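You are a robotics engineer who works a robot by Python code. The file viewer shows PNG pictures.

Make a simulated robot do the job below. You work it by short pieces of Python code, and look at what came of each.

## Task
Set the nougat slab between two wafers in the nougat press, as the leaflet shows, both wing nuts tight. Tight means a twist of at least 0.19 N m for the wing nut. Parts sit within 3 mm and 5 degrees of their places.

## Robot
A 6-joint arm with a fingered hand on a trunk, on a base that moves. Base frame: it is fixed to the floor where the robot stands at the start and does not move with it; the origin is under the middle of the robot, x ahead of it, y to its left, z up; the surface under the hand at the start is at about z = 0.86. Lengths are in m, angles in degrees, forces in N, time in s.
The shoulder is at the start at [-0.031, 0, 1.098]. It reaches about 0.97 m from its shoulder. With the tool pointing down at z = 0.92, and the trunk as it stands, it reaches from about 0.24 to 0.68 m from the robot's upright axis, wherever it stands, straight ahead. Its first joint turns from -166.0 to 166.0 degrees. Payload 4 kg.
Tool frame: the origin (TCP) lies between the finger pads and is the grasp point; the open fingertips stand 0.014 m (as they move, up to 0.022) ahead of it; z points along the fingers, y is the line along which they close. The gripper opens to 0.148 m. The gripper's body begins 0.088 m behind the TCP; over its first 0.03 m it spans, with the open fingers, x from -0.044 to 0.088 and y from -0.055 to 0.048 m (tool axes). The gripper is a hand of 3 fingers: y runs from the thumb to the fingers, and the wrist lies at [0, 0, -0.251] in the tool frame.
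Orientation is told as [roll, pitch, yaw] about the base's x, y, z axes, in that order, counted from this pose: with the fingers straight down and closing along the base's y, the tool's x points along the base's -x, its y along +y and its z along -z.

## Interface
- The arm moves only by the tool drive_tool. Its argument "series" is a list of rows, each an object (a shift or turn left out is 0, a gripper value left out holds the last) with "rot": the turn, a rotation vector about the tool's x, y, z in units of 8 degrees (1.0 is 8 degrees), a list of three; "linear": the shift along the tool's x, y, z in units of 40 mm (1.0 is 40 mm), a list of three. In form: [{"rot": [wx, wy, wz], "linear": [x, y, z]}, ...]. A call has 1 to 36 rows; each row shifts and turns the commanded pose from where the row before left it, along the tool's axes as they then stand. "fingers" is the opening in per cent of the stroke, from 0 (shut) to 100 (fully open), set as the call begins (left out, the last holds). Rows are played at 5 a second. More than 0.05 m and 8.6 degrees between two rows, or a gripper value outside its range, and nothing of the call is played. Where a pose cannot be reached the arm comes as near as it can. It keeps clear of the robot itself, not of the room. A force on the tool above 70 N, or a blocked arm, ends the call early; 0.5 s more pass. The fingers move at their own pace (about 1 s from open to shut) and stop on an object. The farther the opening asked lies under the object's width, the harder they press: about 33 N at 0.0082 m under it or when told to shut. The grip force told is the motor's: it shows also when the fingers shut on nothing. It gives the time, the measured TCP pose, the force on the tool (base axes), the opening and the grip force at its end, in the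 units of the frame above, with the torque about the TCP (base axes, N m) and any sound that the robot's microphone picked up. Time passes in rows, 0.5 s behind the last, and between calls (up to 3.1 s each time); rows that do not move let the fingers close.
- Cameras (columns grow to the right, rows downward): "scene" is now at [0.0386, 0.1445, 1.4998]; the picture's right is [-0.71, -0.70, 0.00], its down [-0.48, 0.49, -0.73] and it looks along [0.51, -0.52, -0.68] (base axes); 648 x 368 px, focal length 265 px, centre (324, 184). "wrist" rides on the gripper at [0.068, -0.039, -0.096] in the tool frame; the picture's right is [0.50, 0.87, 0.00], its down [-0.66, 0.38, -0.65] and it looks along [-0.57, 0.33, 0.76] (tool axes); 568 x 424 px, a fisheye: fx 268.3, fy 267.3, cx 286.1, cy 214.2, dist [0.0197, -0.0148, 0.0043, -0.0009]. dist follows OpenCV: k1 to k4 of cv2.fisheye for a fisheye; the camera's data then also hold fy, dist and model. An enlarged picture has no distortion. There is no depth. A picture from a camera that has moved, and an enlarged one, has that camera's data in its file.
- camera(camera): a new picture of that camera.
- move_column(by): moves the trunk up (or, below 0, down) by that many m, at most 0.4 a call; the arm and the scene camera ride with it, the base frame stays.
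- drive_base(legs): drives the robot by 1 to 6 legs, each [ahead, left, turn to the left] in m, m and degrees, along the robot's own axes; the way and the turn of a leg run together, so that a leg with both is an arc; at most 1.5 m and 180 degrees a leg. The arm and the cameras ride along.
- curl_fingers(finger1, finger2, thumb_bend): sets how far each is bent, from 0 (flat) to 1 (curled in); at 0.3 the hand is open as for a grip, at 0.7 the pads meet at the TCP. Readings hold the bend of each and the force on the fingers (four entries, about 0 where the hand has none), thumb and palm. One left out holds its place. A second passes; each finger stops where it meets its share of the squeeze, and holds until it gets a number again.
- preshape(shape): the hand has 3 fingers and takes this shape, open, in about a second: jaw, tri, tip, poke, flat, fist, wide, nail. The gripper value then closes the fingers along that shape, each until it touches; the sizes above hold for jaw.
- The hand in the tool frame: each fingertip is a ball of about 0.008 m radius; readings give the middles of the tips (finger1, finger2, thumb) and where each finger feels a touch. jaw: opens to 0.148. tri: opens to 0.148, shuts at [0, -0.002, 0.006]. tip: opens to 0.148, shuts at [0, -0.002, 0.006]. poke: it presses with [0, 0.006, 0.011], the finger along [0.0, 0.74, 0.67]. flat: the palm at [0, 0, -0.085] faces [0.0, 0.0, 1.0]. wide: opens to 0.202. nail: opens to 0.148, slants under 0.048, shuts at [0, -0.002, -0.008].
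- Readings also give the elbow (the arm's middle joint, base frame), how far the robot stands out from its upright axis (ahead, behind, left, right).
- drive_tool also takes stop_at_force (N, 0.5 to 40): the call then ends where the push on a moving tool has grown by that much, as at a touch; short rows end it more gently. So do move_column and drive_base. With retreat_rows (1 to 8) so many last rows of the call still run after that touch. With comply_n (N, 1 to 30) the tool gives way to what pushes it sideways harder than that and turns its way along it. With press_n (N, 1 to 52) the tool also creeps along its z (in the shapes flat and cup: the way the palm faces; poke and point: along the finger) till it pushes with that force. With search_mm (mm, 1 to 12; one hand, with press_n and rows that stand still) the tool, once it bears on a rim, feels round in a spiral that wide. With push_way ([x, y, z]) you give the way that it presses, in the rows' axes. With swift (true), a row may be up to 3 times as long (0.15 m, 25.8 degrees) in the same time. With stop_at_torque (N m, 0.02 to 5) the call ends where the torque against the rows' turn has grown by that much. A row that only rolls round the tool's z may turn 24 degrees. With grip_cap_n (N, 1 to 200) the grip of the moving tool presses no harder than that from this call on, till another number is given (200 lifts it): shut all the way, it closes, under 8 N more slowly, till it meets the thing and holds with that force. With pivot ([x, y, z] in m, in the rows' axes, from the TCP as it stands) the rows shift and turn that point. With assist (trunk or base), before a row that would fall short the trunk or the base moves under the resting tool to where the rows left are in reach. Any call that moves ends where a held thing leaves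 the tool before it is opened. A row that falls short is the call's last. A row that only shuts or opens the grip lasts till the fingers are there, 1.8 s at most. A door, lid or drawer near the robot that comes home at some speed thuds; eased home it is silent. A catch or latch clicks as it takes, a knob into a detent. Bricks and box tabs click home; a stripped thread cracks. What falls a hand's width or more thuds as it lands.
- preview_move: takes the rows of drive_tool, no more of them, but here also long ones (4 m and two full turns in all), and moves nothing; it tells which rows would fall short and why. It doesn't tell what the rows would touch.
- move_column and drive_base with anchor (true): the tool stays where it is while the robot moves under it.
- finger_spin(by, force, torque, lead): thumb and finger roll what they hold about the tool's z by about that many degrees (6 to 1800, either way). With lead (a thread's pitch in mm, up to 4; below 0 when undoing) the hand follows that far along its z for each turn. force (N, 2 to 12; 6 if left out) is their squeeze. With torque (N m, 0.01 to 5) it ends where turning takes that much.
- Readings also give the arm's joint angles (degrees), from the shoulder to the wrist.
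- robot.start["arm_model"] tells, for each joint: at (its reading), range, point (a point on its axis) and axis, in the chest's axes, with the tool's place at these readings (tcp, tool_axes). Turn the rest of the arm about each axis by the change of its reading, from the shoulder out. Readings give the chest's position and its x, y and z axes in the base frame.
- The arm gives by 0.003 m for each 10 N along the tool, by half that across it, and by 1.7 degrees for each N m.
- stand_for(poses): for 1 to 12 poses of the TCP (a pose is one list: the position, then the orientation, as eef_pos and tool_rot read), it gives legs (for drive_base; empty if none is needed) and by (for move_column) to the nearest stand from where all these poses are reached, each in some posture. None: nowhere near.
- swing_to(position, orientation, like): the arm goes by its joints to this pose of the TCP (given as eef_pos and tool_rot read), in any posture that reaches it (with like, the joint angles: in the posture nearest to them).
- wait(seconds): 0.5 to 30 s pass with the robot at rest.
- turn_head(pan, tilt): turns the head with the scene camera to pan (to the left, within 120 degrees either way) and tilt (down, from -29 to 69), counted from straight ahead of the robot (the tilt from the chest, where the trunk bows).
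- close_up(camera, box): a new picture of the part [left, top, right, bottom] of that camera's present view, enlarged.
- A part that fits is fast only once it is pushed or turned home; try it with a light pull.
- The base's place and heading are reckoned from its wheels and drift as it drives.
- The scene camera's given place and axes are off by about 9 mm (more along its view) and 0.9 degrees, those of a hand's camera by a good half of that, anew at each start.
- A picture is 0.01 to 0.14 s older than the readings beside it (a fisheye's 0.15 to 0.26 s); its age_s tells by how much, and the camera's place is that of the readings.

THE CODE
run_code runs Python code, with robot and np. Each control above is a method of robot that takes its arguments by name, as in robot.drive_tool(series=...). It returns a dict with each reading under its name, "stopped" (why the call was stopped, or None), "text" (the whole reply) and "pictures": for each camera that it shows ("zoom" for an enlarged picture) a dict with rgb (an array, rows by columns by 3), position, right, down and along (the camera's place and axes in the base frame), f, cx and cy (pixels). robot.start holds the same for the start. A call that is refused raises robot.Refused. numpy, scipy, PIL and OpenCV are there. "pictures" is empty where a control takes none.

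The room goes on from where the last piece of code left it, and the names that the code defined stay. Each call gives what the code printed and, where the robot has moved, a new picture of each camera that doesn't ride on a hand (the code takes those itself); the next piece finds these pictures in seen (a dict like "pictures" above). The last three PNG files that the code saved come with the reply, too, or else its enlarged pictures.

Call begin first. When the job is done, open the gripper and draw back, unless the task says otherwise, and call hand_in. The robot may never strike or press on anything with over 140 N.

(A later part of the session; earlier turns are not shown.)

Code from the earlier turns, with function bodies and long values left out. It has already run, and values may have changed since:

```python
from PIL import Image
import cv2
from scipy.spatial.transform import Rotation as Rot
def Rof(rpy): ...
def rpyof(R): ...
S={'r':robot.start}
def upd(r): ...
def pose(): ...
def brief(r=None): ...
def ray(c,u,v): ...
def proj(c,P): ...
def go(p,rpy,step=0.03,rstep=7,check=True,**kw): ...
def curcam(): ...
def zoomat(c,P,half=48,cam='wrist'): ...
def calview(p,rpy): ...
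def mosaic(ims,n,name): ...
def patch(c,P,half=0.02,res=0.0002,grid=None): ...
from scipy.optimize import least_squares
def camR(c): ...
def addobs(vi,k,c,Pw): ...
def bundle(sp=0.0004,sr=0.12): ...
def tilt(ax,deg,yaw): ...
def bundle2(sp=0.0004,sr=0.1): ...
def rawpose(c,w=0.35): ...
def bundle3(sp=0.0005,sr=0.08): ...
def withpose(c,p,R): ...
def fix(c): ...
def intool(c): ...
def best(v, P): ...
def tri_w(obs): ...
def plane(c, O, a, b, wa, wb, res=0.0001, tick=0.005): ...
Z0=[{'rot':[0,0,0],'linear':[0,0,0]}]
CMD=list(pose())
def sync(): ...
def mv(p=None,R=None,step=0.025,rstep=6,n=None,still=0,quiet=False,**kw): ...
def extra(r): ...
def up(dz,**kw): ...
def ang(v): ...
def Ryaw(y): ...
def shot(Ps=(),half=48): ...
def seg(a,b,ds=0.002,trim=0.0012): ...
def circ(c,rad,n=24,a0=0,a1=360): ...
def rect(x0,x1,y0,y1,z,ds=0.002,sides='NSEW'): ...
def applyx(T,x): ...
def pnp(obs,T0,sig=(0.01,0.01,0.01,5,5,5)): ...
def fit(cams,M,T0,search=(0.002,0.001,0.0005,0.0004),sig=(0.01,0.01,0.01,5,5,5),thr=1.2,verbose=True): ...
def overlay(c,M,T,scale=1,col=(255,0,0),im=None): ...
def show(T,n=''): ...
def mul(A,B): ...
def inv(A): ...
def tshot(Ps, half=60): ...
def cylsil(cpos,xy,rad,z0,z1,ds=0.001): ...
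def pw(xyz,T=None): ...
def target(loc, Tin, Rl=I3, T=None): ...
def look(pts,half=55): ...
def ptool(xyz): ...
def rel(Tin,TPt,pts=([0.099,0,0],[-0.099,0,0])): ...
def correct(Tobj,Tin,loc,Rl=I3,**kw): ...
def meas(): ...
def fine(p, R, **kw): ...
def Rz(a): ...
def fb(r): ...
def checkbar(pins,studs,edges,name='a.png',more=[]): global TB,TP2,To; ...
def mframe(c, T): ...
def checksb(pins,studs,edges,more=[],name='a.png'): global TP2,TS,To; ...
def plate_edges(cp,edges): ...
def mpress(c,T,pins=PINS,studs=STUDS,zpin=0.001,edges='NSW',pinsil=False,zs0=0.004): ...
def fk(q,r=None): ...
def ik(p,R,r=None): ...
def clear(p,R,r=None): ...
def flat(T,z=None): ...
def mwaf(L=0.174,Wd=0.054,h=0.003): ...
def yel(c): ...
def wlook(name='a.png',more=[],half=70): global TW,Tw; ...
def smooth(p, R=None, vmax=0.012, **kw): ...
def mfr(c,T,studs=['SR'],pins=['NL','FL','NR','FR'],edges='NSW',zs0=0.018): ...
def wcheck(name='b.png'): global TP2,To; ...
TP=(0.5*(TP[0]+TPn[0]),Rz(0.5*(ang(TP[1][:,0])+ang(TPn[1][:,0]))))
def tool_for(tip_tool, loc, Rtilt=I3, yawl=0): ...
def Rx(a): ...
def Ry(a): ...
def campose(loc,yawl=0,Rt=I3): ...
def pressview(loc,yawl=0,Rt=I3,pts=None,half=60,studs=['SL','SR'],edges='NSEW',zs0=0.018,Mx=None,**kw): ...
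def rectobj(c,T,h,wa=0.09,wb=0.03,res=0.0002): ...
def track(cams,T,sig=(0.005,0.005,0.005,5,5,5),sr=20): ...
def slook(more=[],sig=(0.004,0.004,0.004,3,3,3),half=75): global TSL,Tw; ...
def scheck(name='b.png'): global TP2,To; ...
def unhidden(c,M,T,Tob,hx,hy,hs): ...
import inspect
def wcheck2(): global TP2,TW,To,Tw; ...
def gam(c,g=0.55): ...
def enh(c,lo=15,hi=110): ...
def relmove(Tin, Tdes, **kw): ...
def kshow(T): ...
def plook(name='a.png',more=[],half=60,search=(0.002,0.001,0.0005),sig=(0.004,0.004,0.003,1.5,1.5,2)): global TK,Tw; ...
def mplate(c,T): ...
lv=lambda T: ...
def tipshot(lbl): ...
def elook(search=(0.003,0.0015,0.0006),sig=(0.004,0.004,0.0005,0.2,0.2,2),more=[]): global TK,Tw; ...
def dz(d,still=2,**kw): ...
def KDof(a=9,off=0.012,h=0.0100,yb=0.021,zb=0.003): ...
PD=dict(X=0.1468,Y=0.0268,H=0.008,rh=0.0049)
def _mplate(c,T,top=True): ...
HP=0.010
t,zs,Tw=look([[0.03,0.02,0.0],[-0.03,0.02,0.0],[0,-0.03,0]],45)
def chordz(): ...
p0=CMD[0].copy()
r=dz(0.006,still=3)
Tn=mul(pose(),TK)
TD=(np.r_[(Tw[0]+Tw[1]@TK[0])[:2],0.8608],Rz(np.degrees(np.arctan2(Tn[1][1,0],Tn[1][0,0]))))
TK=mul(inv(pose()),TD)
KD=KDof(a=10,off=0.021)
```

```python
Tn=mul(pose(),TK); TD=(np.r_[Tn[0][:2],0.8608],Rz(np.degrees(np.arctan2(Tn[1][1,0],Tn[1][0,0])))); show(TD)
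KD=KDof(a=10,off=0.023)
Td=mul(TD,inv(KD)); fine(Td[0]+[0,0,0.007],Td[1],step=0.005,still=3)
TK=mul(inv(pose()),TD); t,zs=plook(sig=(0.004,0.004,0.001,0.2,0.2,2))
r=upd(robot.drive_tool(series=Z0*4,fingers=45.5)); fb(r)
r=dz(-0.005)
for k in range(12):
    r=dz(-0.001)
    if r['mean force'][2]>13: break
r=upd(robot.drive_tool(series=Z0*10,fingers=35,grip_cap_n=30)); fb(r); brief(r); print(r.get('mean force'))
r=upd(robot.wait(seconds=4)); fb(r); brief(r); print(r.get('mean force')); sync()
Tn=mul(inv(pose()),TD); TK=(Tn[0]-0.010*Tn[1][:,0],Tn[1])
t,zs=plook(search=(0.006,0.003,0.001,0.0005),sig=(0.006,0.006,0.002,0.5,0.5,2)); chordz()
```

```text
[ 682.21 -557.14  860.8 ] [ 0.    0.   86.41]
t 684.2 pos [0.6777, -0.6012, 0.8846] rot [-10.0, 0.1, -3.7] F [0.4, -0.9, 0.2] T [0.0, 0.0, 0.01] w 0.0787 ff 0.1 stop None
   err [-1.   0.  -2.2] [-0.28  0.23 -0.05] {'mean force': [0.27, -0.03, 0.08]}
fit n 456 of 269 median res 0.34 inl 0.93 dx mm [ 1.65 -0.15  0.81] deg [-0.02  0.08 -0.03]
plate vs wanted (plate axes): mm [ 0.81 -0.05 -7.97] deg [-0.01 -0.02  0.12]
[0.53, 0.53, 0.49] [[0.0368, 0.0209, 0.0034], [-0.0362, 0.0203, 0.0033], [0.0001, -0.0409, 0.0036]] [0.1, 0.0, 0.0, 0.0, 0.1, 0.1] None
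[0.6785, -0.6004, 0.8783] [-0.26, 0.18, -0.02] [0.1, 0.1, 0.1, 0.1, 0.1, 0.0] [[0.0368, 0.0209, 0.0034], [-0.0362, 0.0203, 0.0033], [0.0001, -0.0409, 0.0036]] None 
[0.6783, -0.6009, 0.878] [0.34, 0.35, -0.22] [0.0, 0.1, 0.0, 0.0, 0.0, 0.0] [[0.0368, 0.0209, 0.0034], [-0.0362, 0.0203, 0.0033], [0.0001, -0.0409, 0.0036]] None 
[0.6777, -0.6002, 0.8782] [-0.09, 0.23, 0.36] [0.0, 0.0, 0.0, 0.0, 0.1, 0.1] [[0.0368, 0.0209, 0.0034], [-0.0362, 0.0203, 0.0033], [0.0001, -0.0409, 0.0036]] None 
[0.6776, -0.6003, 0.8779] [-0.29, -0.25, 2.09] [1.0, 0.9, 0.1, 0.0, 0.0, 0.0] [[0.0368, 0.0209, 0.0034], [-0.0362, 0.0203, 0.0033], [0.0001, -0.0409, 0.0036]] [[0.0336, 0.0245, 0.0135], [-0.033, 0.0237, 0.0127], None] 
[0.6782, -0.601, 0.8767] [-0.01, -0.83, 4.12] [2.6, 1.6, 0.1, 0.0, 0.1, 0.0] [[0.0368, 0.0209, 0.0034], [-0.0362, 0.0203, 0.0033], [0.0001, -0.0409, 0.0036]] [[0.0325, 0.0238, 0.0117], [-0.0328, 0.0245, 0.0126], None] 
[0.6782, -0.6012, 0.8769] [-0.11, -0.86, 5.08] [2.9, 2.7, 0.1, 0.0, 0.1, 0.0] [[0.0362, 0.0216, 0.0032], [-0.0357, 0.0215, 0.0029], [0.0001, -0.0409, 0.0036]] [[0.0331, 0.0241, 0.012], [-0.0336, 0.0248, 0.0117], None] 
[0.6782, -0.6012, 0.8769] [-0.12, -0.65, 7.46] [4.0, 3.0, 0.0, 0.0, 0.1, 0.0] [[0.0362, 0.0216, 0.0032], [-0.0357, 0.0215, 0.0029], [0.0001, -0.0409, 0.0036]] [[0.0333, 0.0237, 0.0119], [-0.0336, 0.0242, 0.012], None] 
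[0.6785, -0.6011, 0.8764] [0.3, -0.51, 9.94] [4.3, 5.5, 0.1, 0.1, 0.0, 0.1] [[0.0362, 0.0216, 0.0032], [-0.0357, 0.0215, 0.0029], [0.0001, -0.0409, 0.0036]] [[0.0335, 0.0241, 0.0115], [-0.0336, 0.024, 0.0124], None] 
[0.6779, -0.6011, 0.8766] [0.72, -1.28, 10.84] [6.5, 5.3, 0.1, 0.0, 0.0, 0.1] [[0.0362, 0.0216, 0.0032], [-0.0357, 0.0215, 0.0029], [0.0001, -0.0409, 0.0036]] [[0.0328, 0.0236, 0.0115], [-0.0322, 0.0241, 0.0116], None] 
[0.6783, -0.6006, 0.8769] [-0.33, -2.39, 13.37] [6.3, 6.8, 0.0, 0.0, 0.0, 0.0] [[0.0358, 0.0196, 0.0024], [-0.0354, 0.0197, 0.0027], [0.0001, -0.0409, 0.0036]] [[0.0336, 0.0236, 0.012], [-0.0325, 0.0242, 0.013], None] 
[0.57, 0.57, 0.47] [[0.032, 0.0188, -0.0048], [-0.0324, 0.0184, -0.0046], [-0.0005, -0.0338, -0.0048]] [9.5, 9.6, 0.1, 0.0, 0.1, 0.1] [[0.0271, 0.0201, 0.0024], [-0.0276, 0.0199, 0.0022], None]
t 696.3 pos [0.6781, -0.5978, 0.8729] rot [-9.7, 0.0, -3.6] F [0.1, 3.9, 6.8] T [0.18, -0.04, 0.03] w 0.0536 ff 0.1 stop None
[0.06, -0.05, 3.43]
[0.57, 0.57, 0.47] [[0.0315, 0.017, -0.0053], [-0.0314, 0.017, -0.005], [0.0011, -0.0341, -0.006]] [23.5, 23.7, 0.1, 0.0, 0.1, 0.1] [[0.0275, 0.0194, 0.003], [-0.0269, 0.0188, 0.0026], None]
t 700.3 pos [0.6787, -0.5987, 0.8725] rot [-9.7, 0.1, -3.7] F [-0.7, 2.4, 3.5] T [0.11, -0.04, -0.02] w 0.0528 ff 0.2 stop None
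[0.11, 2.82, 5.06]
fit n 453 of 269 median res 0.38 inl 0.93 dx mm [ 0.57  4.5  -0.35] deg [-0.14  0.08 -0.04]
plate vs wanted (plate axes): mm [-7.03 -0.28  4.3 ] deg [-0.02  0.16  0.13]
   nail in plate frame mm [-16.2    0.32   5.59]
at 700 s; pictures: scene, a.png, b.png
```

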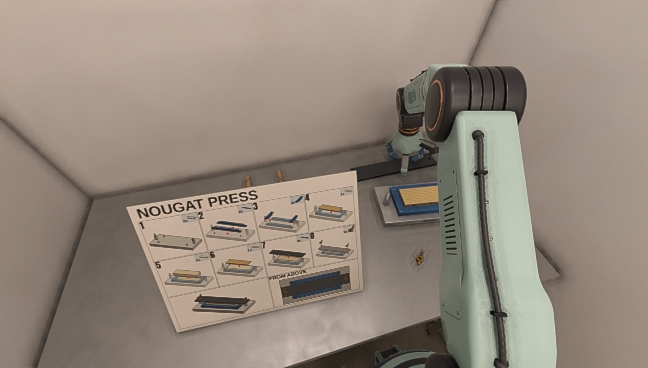

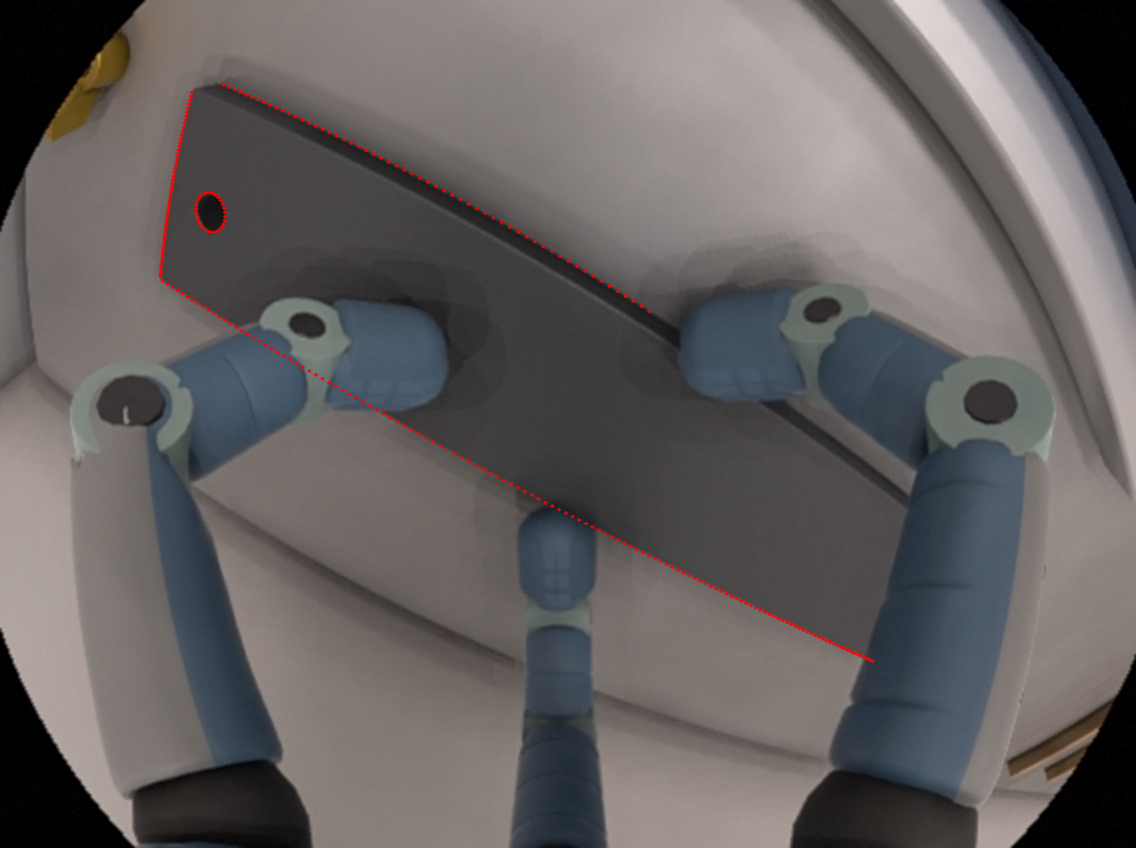

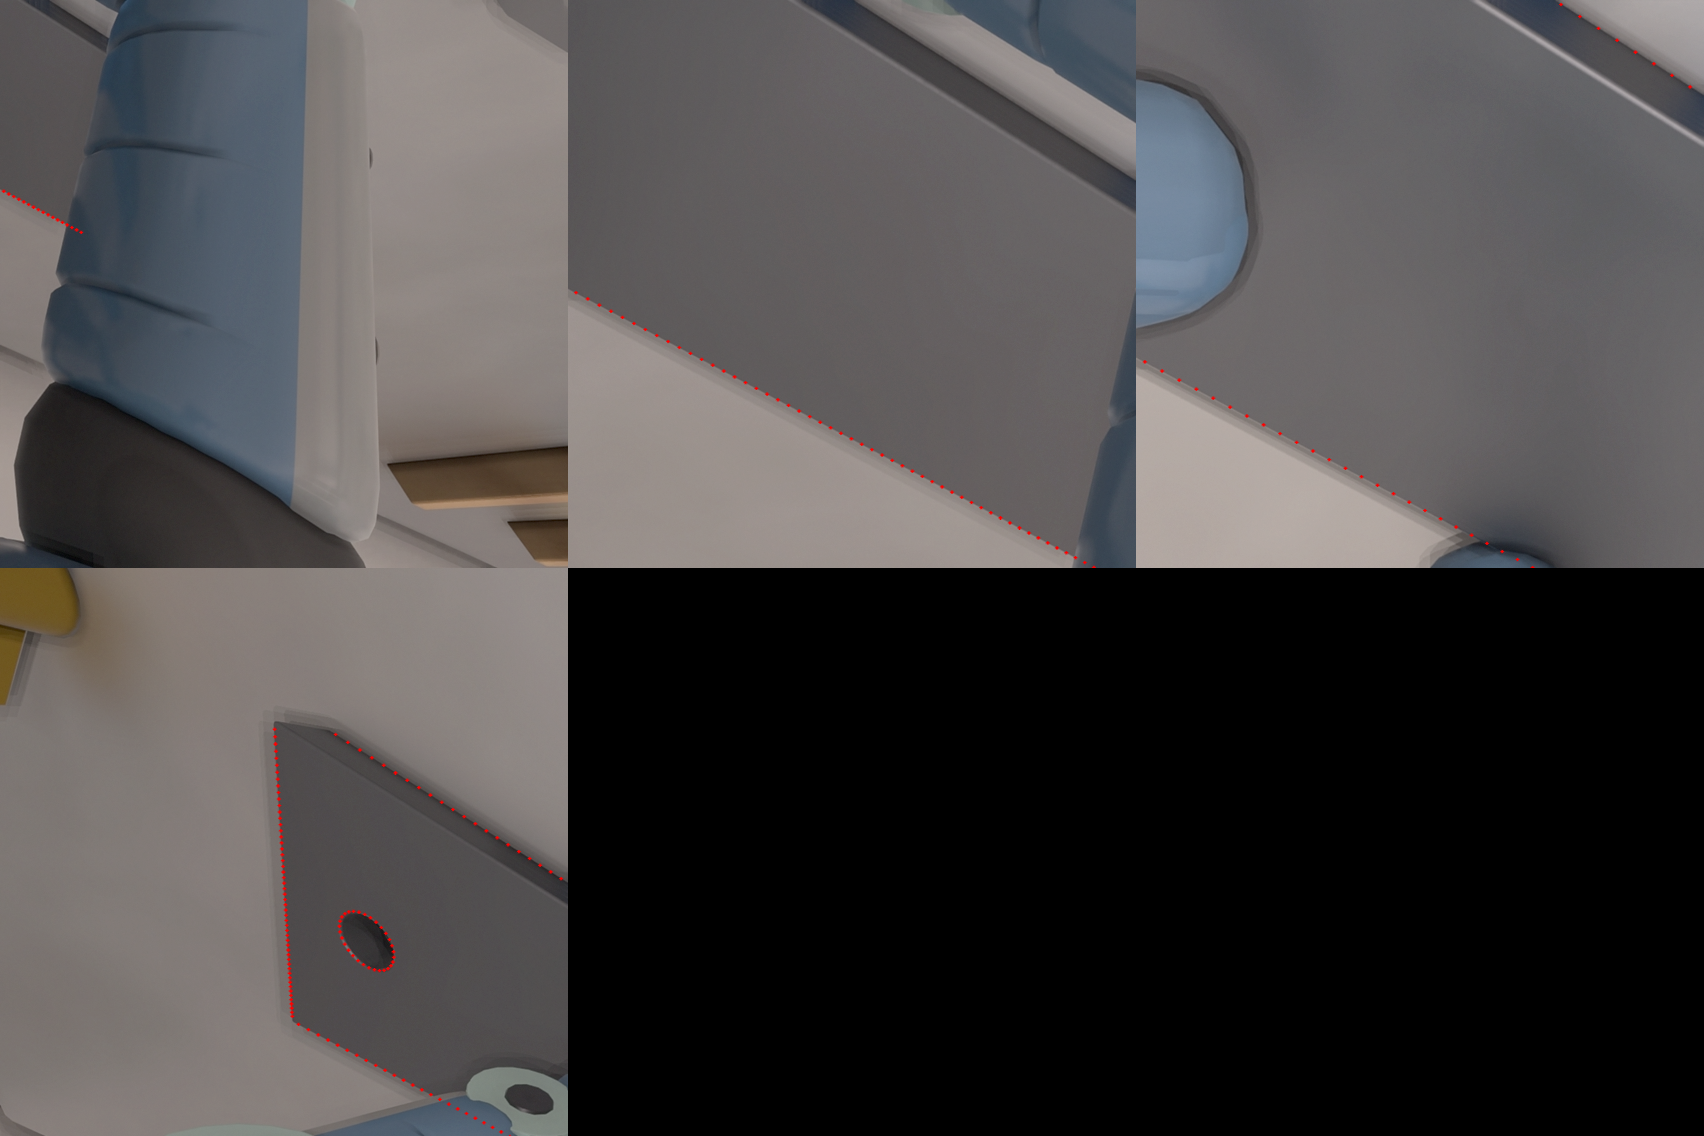

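```python
r=dz(0.002); r=dz(0.001); r=dz(0.001)
piv=np.array([0,0.0205,0.003])
def rotabout(rv,piv,**kw):
    Rn=CMD[1]@Rot.from_rotvec(rv,degrees=True).as_matrix(); return mv(CMD[0]+CMD[1]@piv-Rn@piv,Rn,**kw)
sg=1 if rpyof(CMD[1]@Rx(1))[0]>rpyof(CMD[1])[0] else -1
r=rotabout([4*sg,0,0],piv,rstep=0.7,still=2); fb(r)
for k in range(5): r=dz(0.003)
KD=KDof(a=5,off=0.016,h=0.0056,yb=0.0208,zb=0.0031); TK=KD
t,zs=plook(search=(0.006,0.003,0.001,0.0005),sig=(0.004,0.004,0.003,3,1,2)); t,zs=plook(); chordz()
```

```text
[0.6786, -0.5989, 0.8726] [0.95, 2.21, 2.14] [26.3, 27.0, 0.1, 0.0, 0.1, 0.1] [[0.0315, 0.017, -0.0053], [-0.0314, 0.017, -0.005], [0.0011, -0.0341, -0.006]] [[0.0272, 0.0201, 0.0025], [-0.0272, 0.0203, 0.0021], None] 
[0.6775, -0.6006, 0.872] [-0.12, 0.67, -1.86] [29.7, 29.6, 0.1, 0.0, 0.1, 0.0] [[0.0315, 0.017, -0.0053], [-0.0321, 0.0186, -0.005], [0.0004, -0.0333, -0.0046]] [[0.0265, 0.0207, 0.0028], [-0.0265, 0.02, 0.0033], None] 
[0.6802, -0.6013, 0.8734] [-0.09, 0.0, -3.83] [29.9, 30.0, 0.0, 0.1, 0.0, 0.0] [[0.0316, 0.0185, -0.0051], [-0.0326, 0.0195, -0.0043], [0.0004, -0.0333, -0.0046]] [[0.027, 0.0204, 0.0028], [-0.0277, 0.021, 0.003], None] 
t 705.0 pos [0.6794, -0.6017, 0.872] rot [-6.2, 0.2, -3.7] F [0.4, -0.4, -4.7] T [-0.12, 0.0, -0.02] w 0.0537 ff 0.0 stop None
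   err [ 0.7 -2.6 -3.1] [-0.49  0.13  0.  ] {'mean force': [0.26, 0.1, -3.92], 'touch': [[0.0268, 0.0201, 0.0033], [-0.0278, 0.0212, 0.0033], None]}
[0.57, 0.57, 0.47] [[0.0316, 0.0185, -0.0051], [-0.0326, 0.0195, -0.0043], [0.0004, -0.0333, -0.0046]] [29.6, 29.8, 0.1, 0.0, 0.0, 0.0] [[0.0268, 0.0201, 0.0033], [-0.0278, 0.0212, 0.0033], None]
[0.6789, -0.5998, 0.875] [-0.19, -0.07, -3.88] [30.2, 30.3, 0.0, 0.1, 0.0, 0.0] [[0.0324, 0.0188, -0.0051], [-0.0326, 0.0195, -0.0043], [0.0004, -0.0333, -0.0046]] [[0.0271, 0.021, 0.003], [-0.0268, 0.0218, 0.0031], None] 
[0.6784, -0.6007, 0.8783] [0.39, 0.17, -3.95] [30.2, 30.3, 0.0, 0.0, 0.2, 0.0] [[0.0324, 0.0188, -0.0051], [-0.0326, 0.0195, -0.0043], [0.0004, -0.0333, -0.0046]] [[0.0273, 0.0206, 0.0029], [-0.0265, 0.0207, 0.0035], None] 
[0.6788, -0.6001, 0.8792] [0.04, 0.29, -3.2] [29.8, 30.1, 0.1, 0.0, 0.6, 0.0] [[0.0324, 0.0188, -0.0051], [-0.0315, 0.0173, -0.0052], [0.0006, -0.0328, -0.0058]] [[0.0273, 0.02, 0.0026], [-0.0271, 0.0211, 0.0025], [0.0024, -0.0312, 0.0027]] 
[0.6781, -0.6004, 0.8846] [-0.17, 0.32, -4.0] [29.3, 29.4, 0.0, 0.1, 0.9, 0.1] [[0.0311, 0.0183, -0.0047], [-0.0315, 0.0173, -0.0052], [0.0001, -0.0348, -0.0054]] [[0.027, 0.0221, 0.003], [-0.0266, 0.0195, 0.0029], [0.0009, -0.0319, 0.0046]] 
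[0.679, -0.5996, 0.889] [-0.1, 0.1, -4.22] [28.5, 28.6, 0.0, 0.1, 1.4, 0.1] [[0.0328, 0.0198, -0.0052], [-0.0315, 0.0173, -0.0052], [-0.0007, -0.0354, -0.0031]] [[0.0268, 0.0224, 0.0026], [-0.0269, 0.0216, 0.0034], [0.0, -0.032, 0.0063]] 
fit n 372 of 269 median res 0.47 inl 0.91 dx mm [-7.05 -0.45  7.1 ] deg [0.05 1.47 1.74]
plate vs wanted (plate axes): mm [-1.07 -7.05 -7.03] deg [ 1.31  0.05 -1.86]
fit n 423 of 269 median res 0.44 inl 0.95 dx mm [ 0.6  -3.03  0.19] deg [-1.5  -1.8  -1.29]
plate vs wanted (plate axes): mm [-4.1  -6.45 -6.96] deg [-0.35 -1.47 -0.4 ]
   nail in plate frame mm [-11.62   6.29  12.9 ]
at 709 s; pictures: scene, a.png, b.png
```

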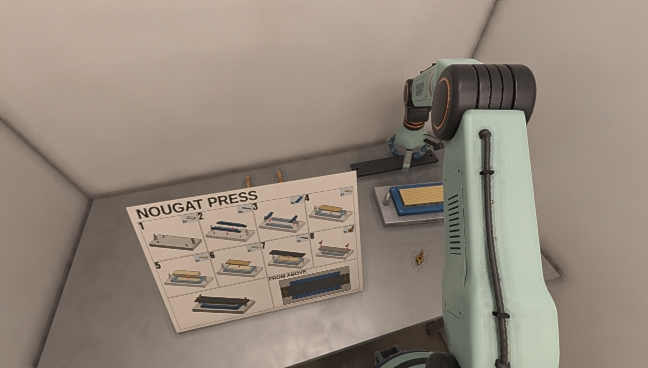

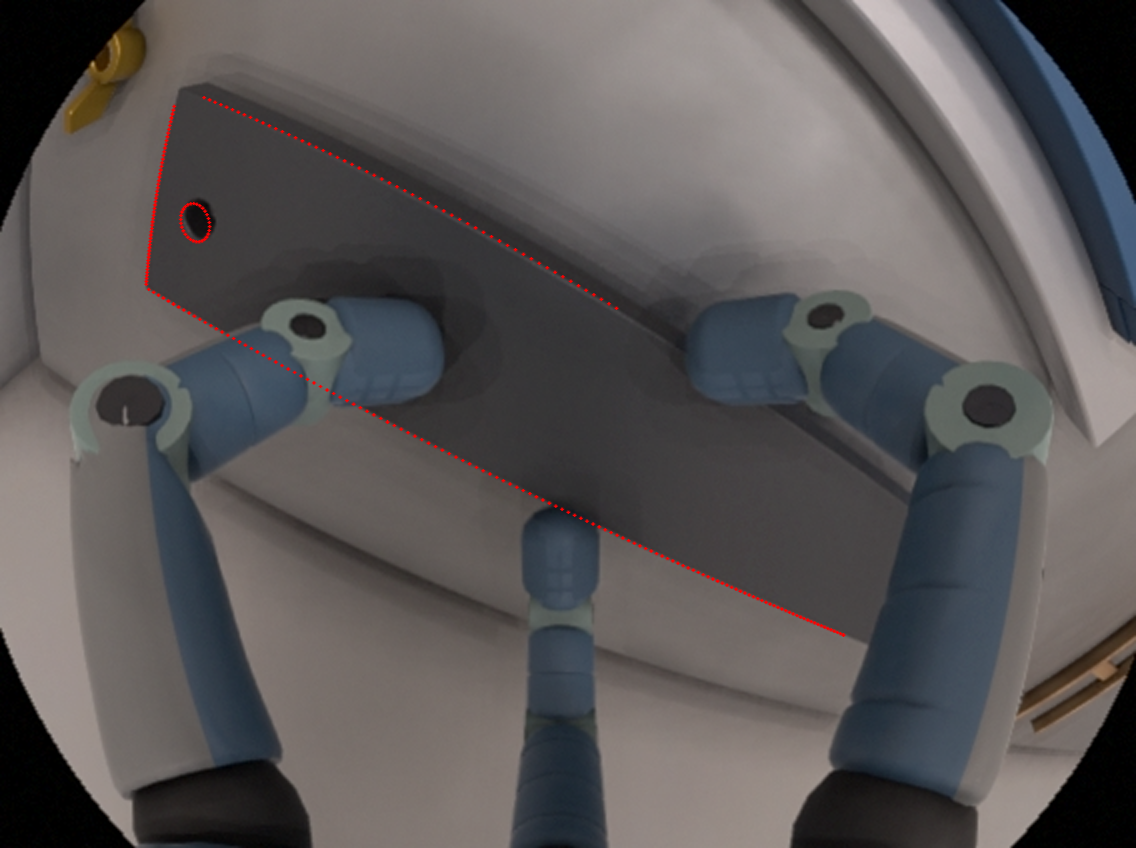

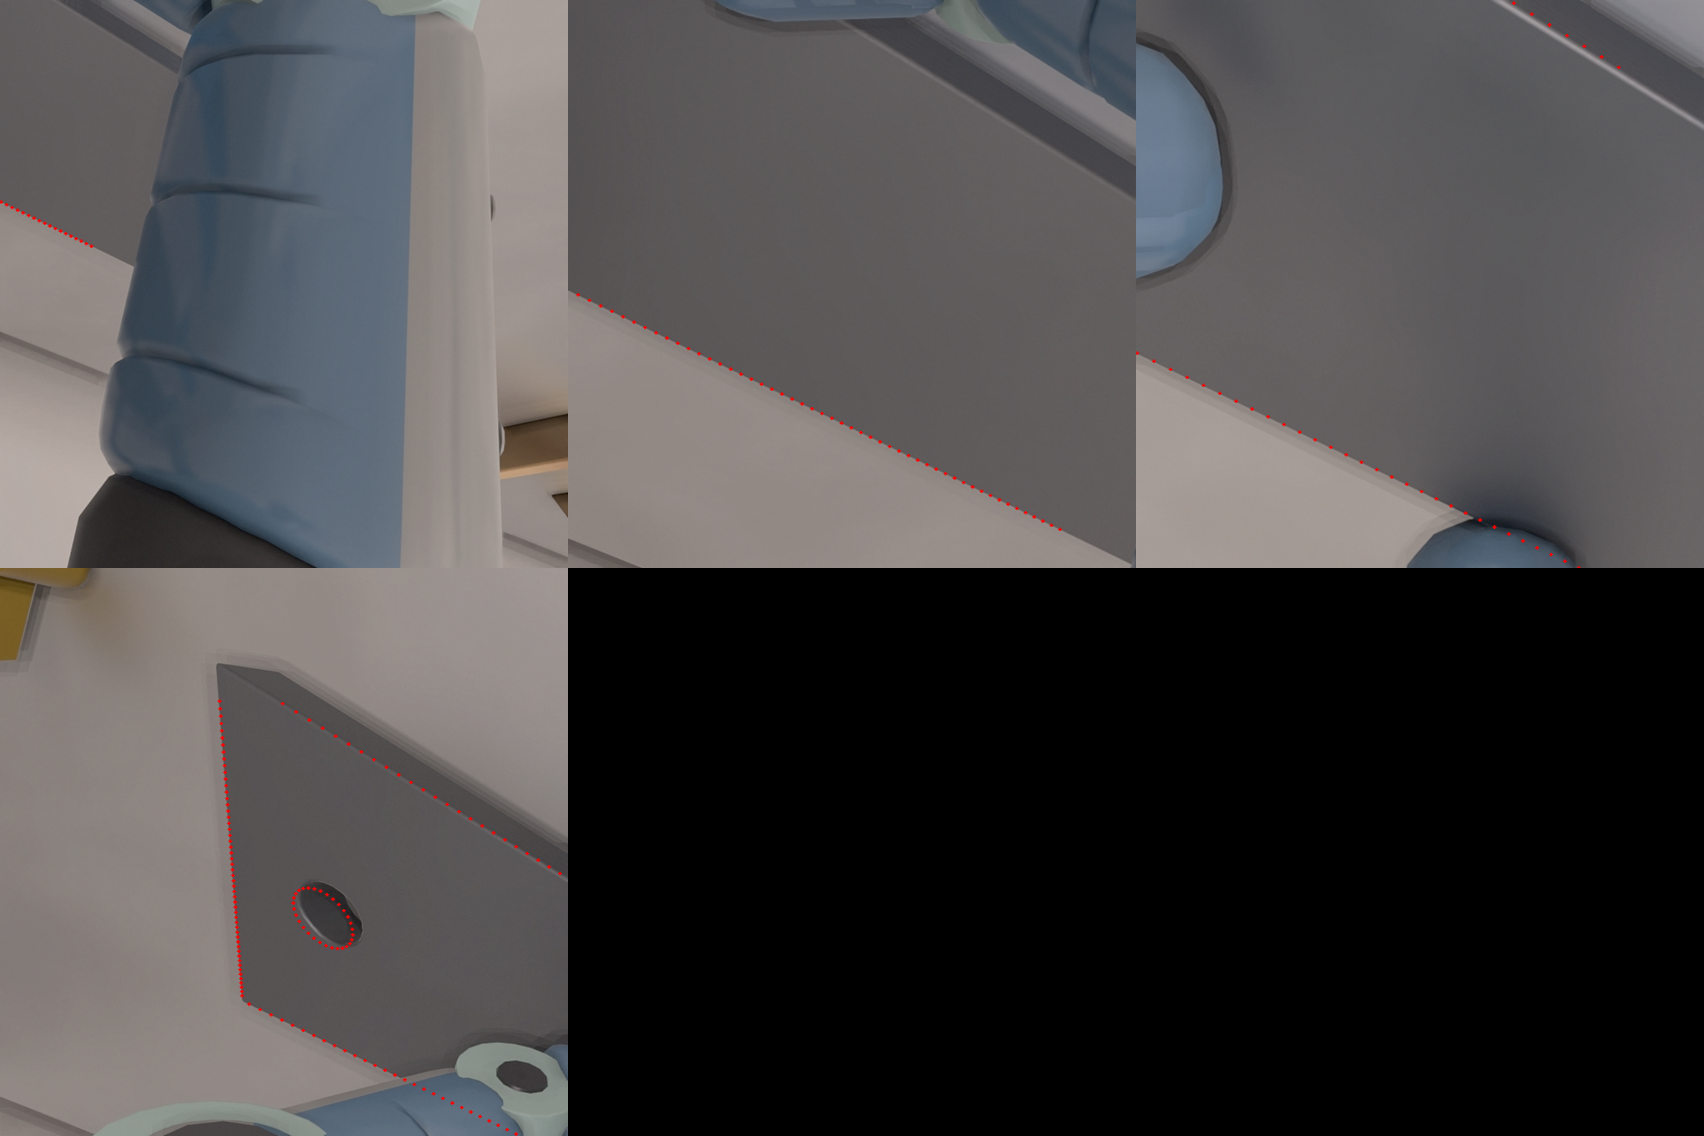

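```python
def mplate(c,T):
    M=np.vstack([_mplate(c,T),seg([-0.1469,0.0267,PD['H']-0.0001],[0.1469,0.0267,PD['H']-0.0001])])
    return M[(M[:,0]<0.10)&~((M[:,1]>0.02)&(M[:,0]>-0.035)&(M[:,0]<0.0))&~((M[:,1]>0.02)&(M[:,0]>0.03))&~((M[:,1]<-0.02)&(M[:,0]>-0.12)&(M[:,0]<-0.07))]
KD=KDof(a=8,off=0.016,h=0.0056,yb=0.0208,zb=0.0031); TK=KD
SG=dict(search=(0.0015,0.0008,0.0005),sig=(0.002,0.002,0.002,2,1,1))
t,zs=plook(search=(0.002,0.001,0.0005),sig=(0.002,0.002,0.002,2,1,1)); t,zs=plook(**SG); chordz()
r=upd(robot.wait(seconds=6)); fb(r); print(r.get('mean force')); t,zs=plook(**SG); chordz()
p0=CMD[0].copy()
for d in ([0.012,0,0],[-0.012,0,0],[0,0.012,0],[0,-0.012,0],[0,0,0.008],[0,0,0]): mv(p0+d,step=0.01,quiet=True)
r=upd(robot.wait(seconds=1)); fb(r); print(r.get('mean force')); t,zs=plook(**SG); chordz(); show(mul(pose(),TK))
```

```text
fit n 562 of 323 median res 0.39 inl 0.93 dx mm [-0.8   1.53  1.62] deg [ 1.81 -0.37  0.73]
plate vs wanted (plate axes): mm [ 1.29 -0.8  -1.81] deg [-0.47  1.81 -0.67]
fit n 566 of 323 median res 0.39 inl 0.93 dx mm [-0.    0.    0.02] deg [ 0.01 -0.02  0.  ]
plate vs wanted (plate axes): mm [ 1.29 -0.8  -1.83] deg [-0.49  1.82 -0.66]
   nail in plate frame mm [-17.53   0.54   6.88]
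[0.57, 0.57, 0.47] [[0.0309, 0.0188, -0.0045], [-0.0328, 0.0172, -0.0057], [0.0001, -0.034, -0.0035]] [27.7, 27.7, 0.1, 0.0, 1.5, 0.0] [[0.0264, 0.021, 0.0025], [-0.0283, 0.0195, 0.0029], [-0.0002, -0.0321, 0.0044]]
[-0.05, -0.01, -4.18]
fit n 567 of 323 median res 0.38 inl 0.93 dx mm [-0.63 -0.72 -0.07] deg [-0.29  0.06  0.56]
plate vs wanted (plate axes): mm [ 0.58 -1.44 -1.66] deg [-0.5   1.54 -1.23]
   nail in plate frame mm [-16.8    1.02   6.82]
[0.51, 0.59, 0.42] [[0.0409, 0.019, -0.0019], [-0.0243, 0.0248, -0.0063], [0.0006, -0.0359, -0.0048]] [30.3, 12.3, 0.0, 0.0, 18.1, 0.1] [[0.0383, 0.0222, 0.0074], [-0.021, 0.0269, -0.0051], [0.0045, -0.0356, -0.0008]]
[0.67, -0.12, -0.09]
fit n 26 of 323 median res 1.86 inl 0.62 dx mm [ 0.15 -1.6   1.33] deg [-0.51  0.62  0.95]
plate vs wanted (plate axes): mm [-1.19 -1.29 -2.75] deg [ 0.    1.04 -2.25]
   nail in plate frame mm [-15.     0.7    8.08]
 [ 681.59 -563.77  874.49] [-0.12 -1.57 83.96]
at 722 s; pictures: scene, a.png, b.png
```

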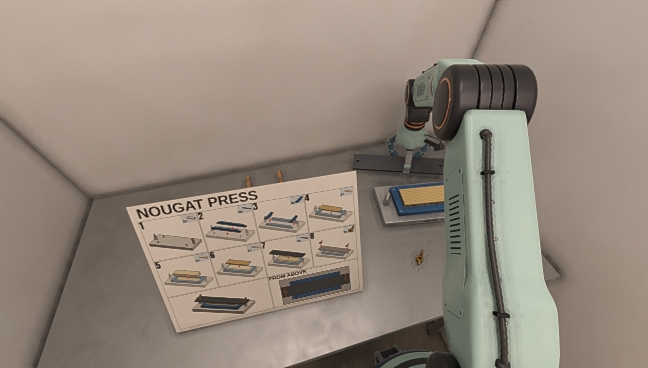

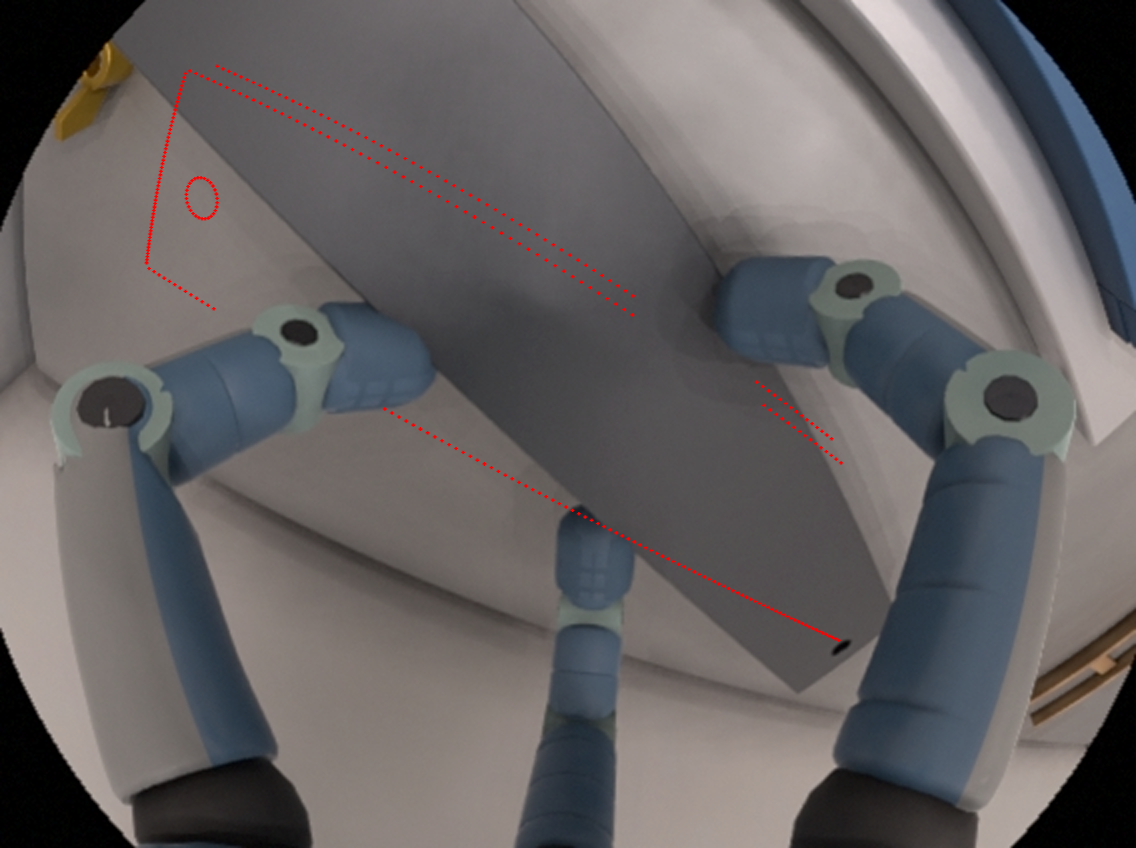

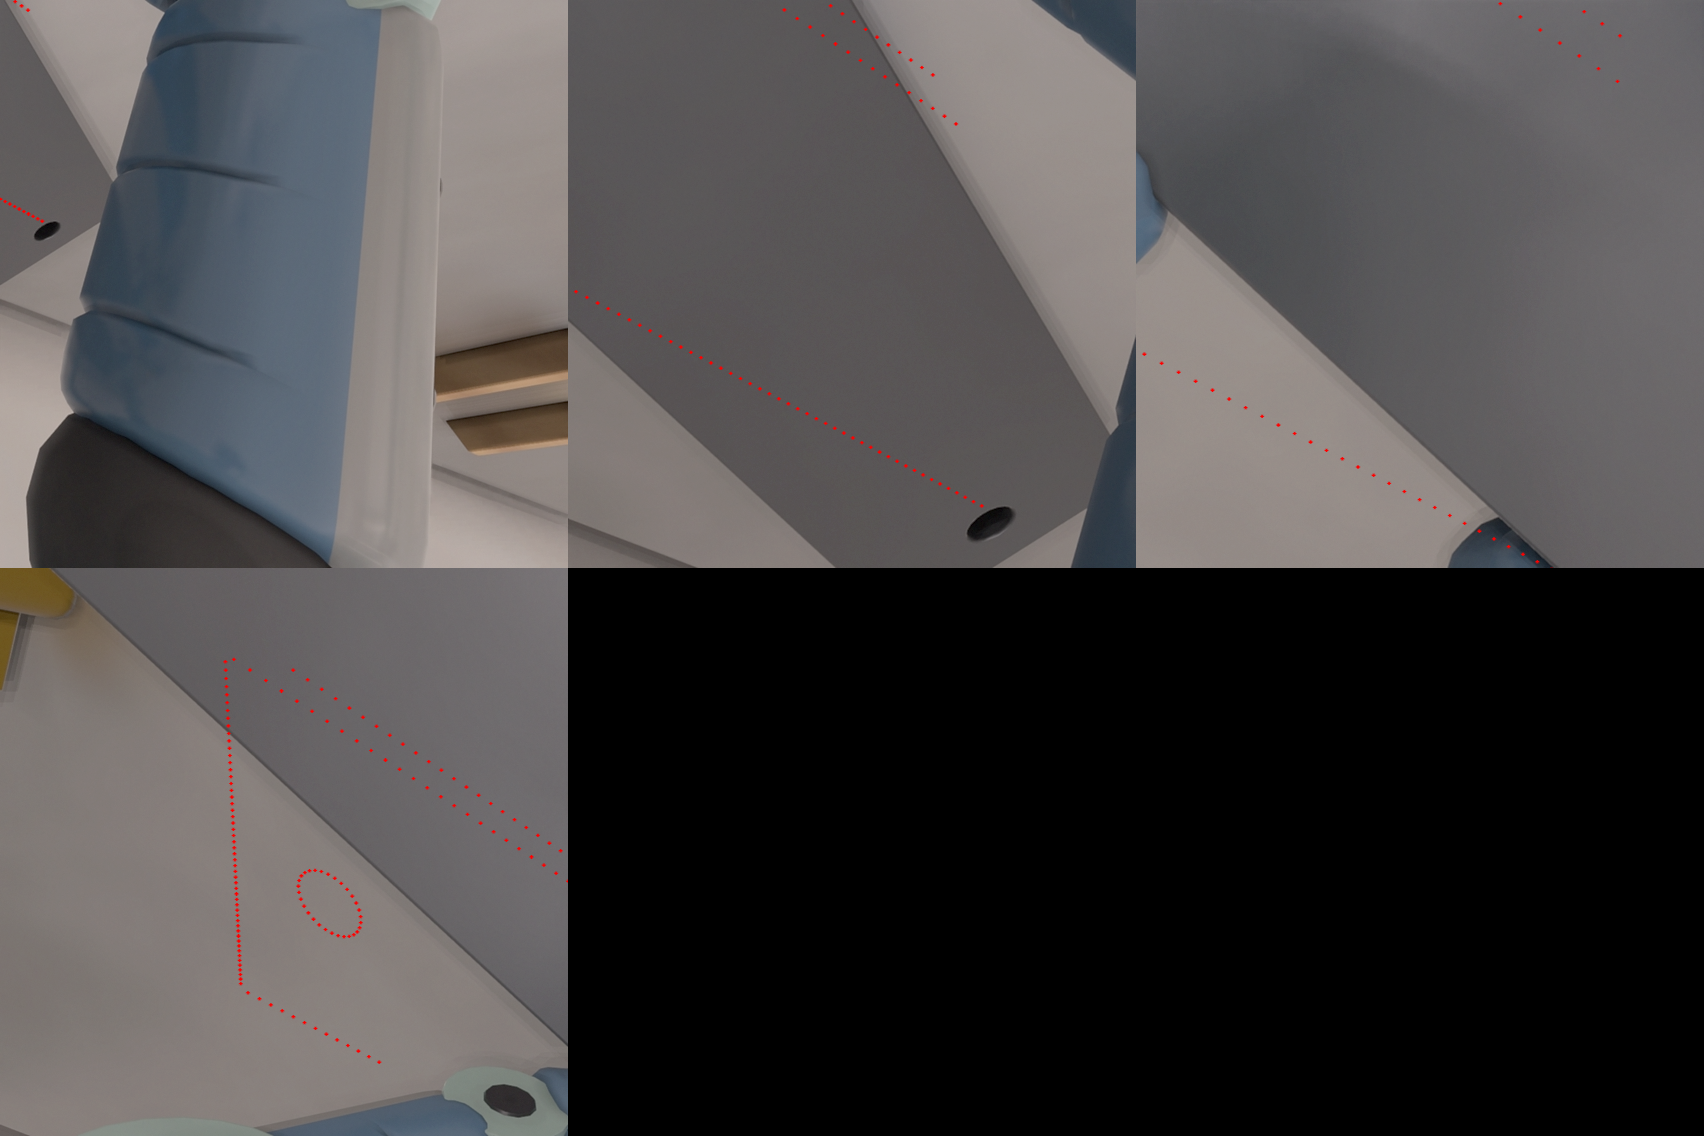

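```python
print(S['r']['text'][:500])
z=robot.close_up(camera='scene',box=[335,125,465,215])['pictures']['zoom']; Image.fromarray(z['rgb']).resize((1296,736)).save('c.png')
c=t
obs=[(c,[0.132,0,HP],841/2,647/2),(c,[0.147,-0.027,HP],798/2,691/2)]
R0=Rz(30)@KD[1]; 
lines=[(-1,[(120,42),(240,175),(345,283),(470,405),(560,487),(700,610)]),(1,[(520,8),(620,128),(715,262),(800,410),(860,530)])]
def res(x):
    p,R=applyx((KD[0],R0),x); out=[proj(c,p+R@np.array(X))[0]-[u,v] for c_,X,u,v in obs]
    for s,pts in lines:
        a=p+R@[0,s*0.027,HP]; d=R[:,0]
        for u,v in pts:
            o,w=ray(c,u/2,v/2); n=np.cross(w,d); n/=np.linalg.norm(n); out.append([(a-o)@n*2000])
    for s,q in [(1,[0.0383,0.0222,0.0074]),(-1,[-0.021,0.0269,-0.0051]),(-1,[0.0045,-0.0356,-0.0008])]:
        out.append([((R.T@(np.array(q)-p))[1]-s*0.027)*500])
    return np.concatenate(out)
best=None
for sg_ in (30,-30):
    R0=Rz(sg_)@KD[1]; s=least_squares(res,np.zeros(6),x_scale=[0.01]*3+[0.1]*3); print(s.cost)
    if best is None or s.cost<best[0]: best=(s.cost,applyx((KD[0],R0),s.x))
TK=best[1]; Tn=mul(pose(),TK); show(Tn)
for q in [[0.147,0.027,0],[0.147,-0.027,0],[-0.147,0.027,0],[-0.147,-0.027,0]]: print(pw(q,Tn).round(4),(pw(pw(q,Tn),inv(TP))*1000).round(1))
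for q in S['r']['touch']: print((pw(q,inv(TK))*1000).round(1))
Image.fromarray(overlay(gam(t,0.8),_mplate(t,TK),TK,2)).save('a.png')
```

```text
time_s: 722.1
eef_pos: [0.6779, -0.5992, 0.8872]
tool_rot: [-5.4, -0.2, -3.8]
ft_force: [0.3, 0.2, -0.2]
mean force: [0.67, -0.12, -0.09]
torque: [0.25, -0.14, 0.02]
width: 0.0561
finger_force: 0.1
shape: nail
bend: [0.51, 0.59, 0.42]
finger forces: [30.3, 12.3, 0.0, 0.0, 18.1, 0.1]
fingertips: [[0.0409, 0.019, -0.0019], [-0.0243, 0.0248, -0.0063], [0.0006, -0.0359, -0.0048]]
touch: [[0.0383, 0.0222, 0.0074], [-0.021, 0.0269, -0.0051], [0.0045, -0.0356, -0.0008]]
joint angles: [25.8, 48.0, 0.0, 
4.424059207514798
4.424059207507664
 [ 705.3  -614.67  880.23] [-25.54  -9.13 -55.57]
[ 0.8085 -0.7221  0.8921] [ -73.2 -315.7    8.9]
[ 0.7662 -0.7466  0.915 ] [-106.1 -279.7   31.8]
[ 0.6444 -0.4827  0.8454] [ 125.6 -104.2  -37.8]
[ 0.6021 -0.5072  0.8684] [ 92.6 -68.1 -14.8]
[-21.2  27.    8.3]
[  6.2 -27.2   5.9]
[-61.4 -27.1   3.6]
at 722 s; pictures: c.png, a.png
```

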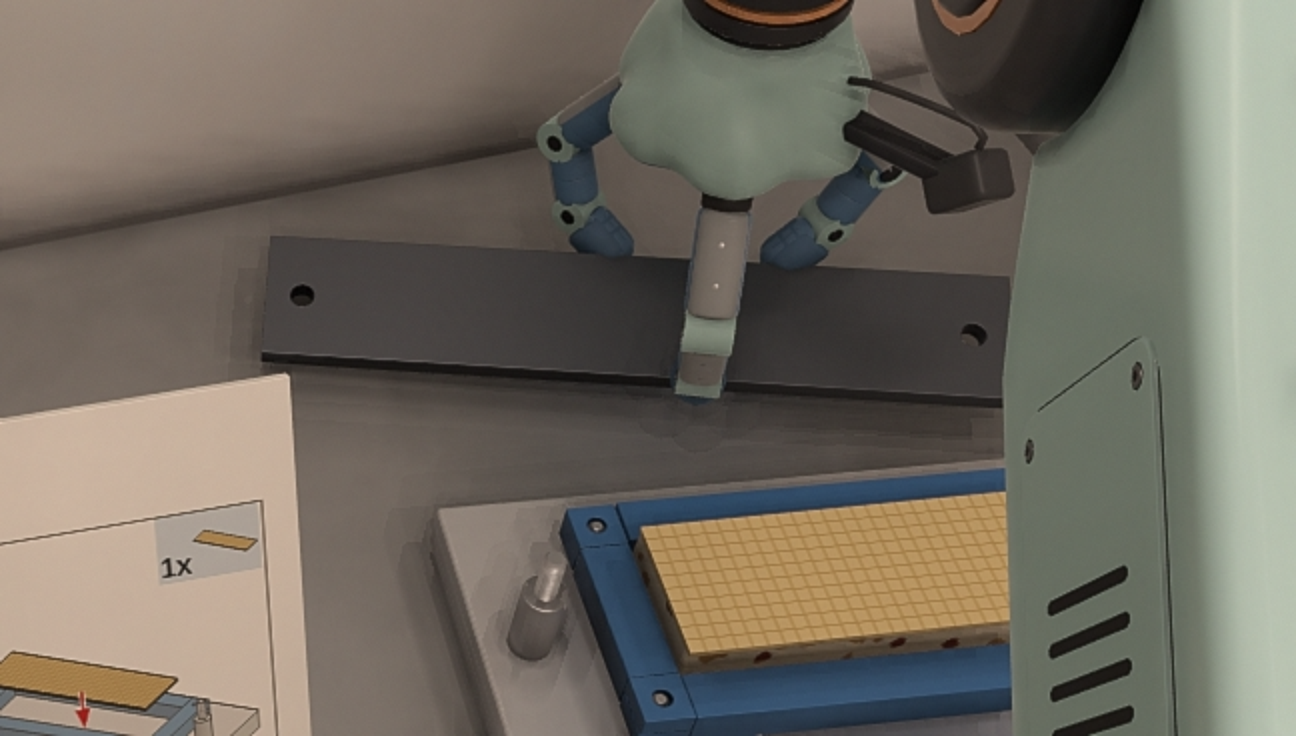

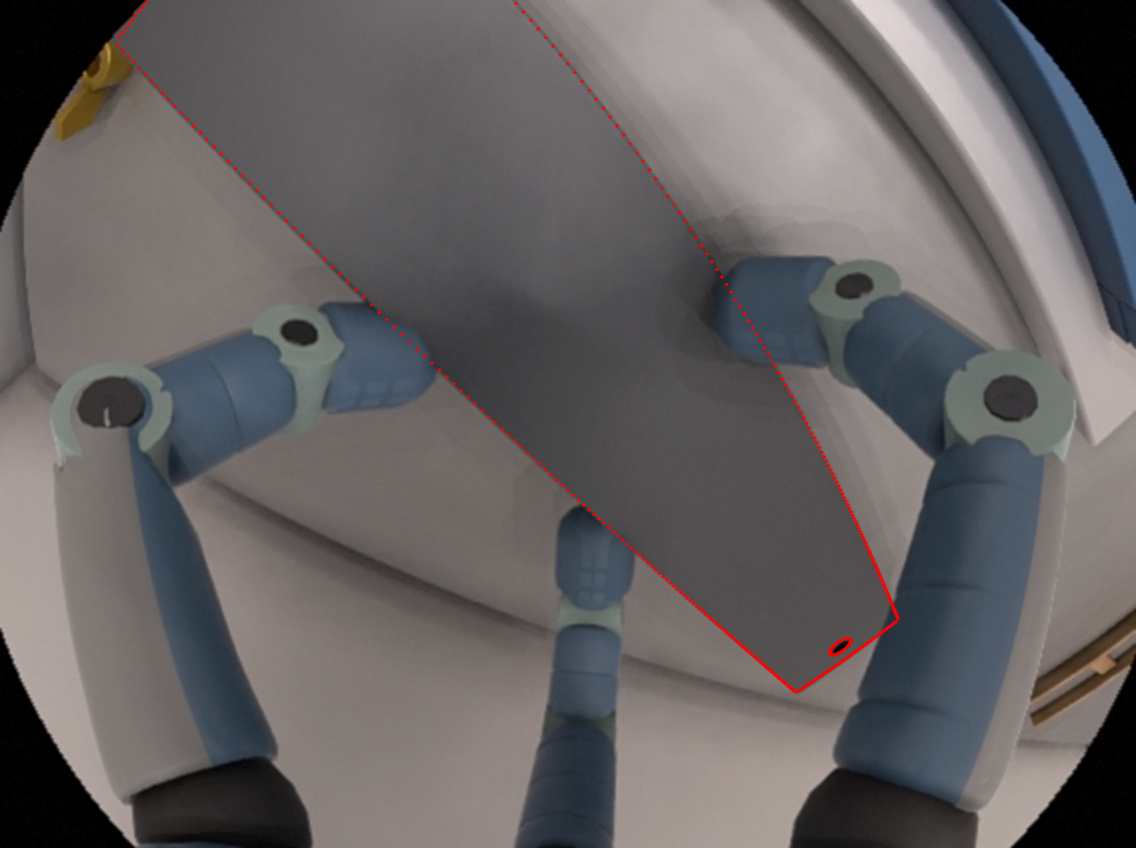

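```python
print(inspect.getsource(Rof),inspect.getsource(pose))
R0=np.diag([-1.,1,-1]); print(rpyof(pose()[1]),rpyof(CMD[1]),CMD[0])
Tn=mul(pose(),TK); show(Tn)
for q in [[0.147,0.027,0],[0.147,-0.027,0],[-0.147,0.027,0],[-0.147,-0.027,0]]: print(pw(q,Tn).round(4),(pw(pw(q,Tn),inv(TP))*1000).round(1))
for q in S['r']['fingertips']: print((pw(q,inv(TK))*1000).round(1),pw(q,pose()).round(4))
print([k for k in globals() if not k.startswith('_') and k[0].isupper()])
```

```text
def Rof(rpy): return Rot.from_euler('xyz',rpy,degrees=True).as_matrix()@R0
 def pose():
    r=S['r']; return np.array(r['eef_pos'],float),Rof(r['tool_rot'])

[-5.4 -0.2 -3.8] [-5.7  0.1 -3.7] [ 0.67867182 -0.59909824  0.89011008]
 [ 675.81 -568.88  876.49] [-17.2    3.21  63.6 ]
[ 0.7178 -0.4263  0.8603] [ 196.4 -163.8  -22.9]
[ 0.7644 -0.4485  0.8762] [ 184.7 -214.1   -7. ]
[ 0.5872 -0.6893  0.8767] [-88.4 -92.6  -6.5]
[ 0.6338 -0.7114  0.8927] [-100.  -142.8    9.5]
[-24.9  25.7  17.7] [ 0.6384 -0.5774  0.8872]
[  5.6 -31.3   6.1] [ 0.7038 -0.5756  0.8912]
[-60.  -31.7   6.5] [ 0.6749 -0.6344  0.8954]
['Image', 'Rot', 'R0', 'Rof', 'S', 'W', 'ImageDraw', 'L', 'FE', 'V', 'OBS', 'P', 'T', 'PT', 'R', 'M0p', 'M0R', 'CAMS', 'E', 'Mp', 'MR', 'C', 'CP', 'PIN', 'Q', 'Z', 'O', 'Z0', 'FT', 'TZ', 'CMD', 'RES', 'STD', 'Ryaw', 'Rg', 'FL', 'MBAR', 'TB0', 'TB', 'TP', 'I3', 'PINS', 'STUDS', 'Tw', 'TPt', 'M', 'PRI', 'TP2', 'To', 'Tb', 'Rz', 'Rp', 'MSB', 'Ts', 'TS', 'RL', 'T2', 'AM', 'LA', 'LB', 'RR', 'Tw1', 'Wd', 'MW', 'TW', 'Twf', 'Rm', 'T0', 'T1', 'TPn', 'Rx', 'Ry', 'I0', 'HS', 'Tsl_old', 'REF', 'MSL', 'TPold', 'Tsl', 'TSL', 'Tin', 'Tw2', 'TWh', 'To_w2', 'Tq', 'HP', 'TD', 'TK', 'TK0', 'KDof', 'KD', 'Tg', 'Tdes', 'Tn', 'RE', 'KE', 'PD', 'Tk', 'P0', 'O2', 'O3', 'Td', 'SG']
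at 722 s; pictures: none, as the robot has not moved
```

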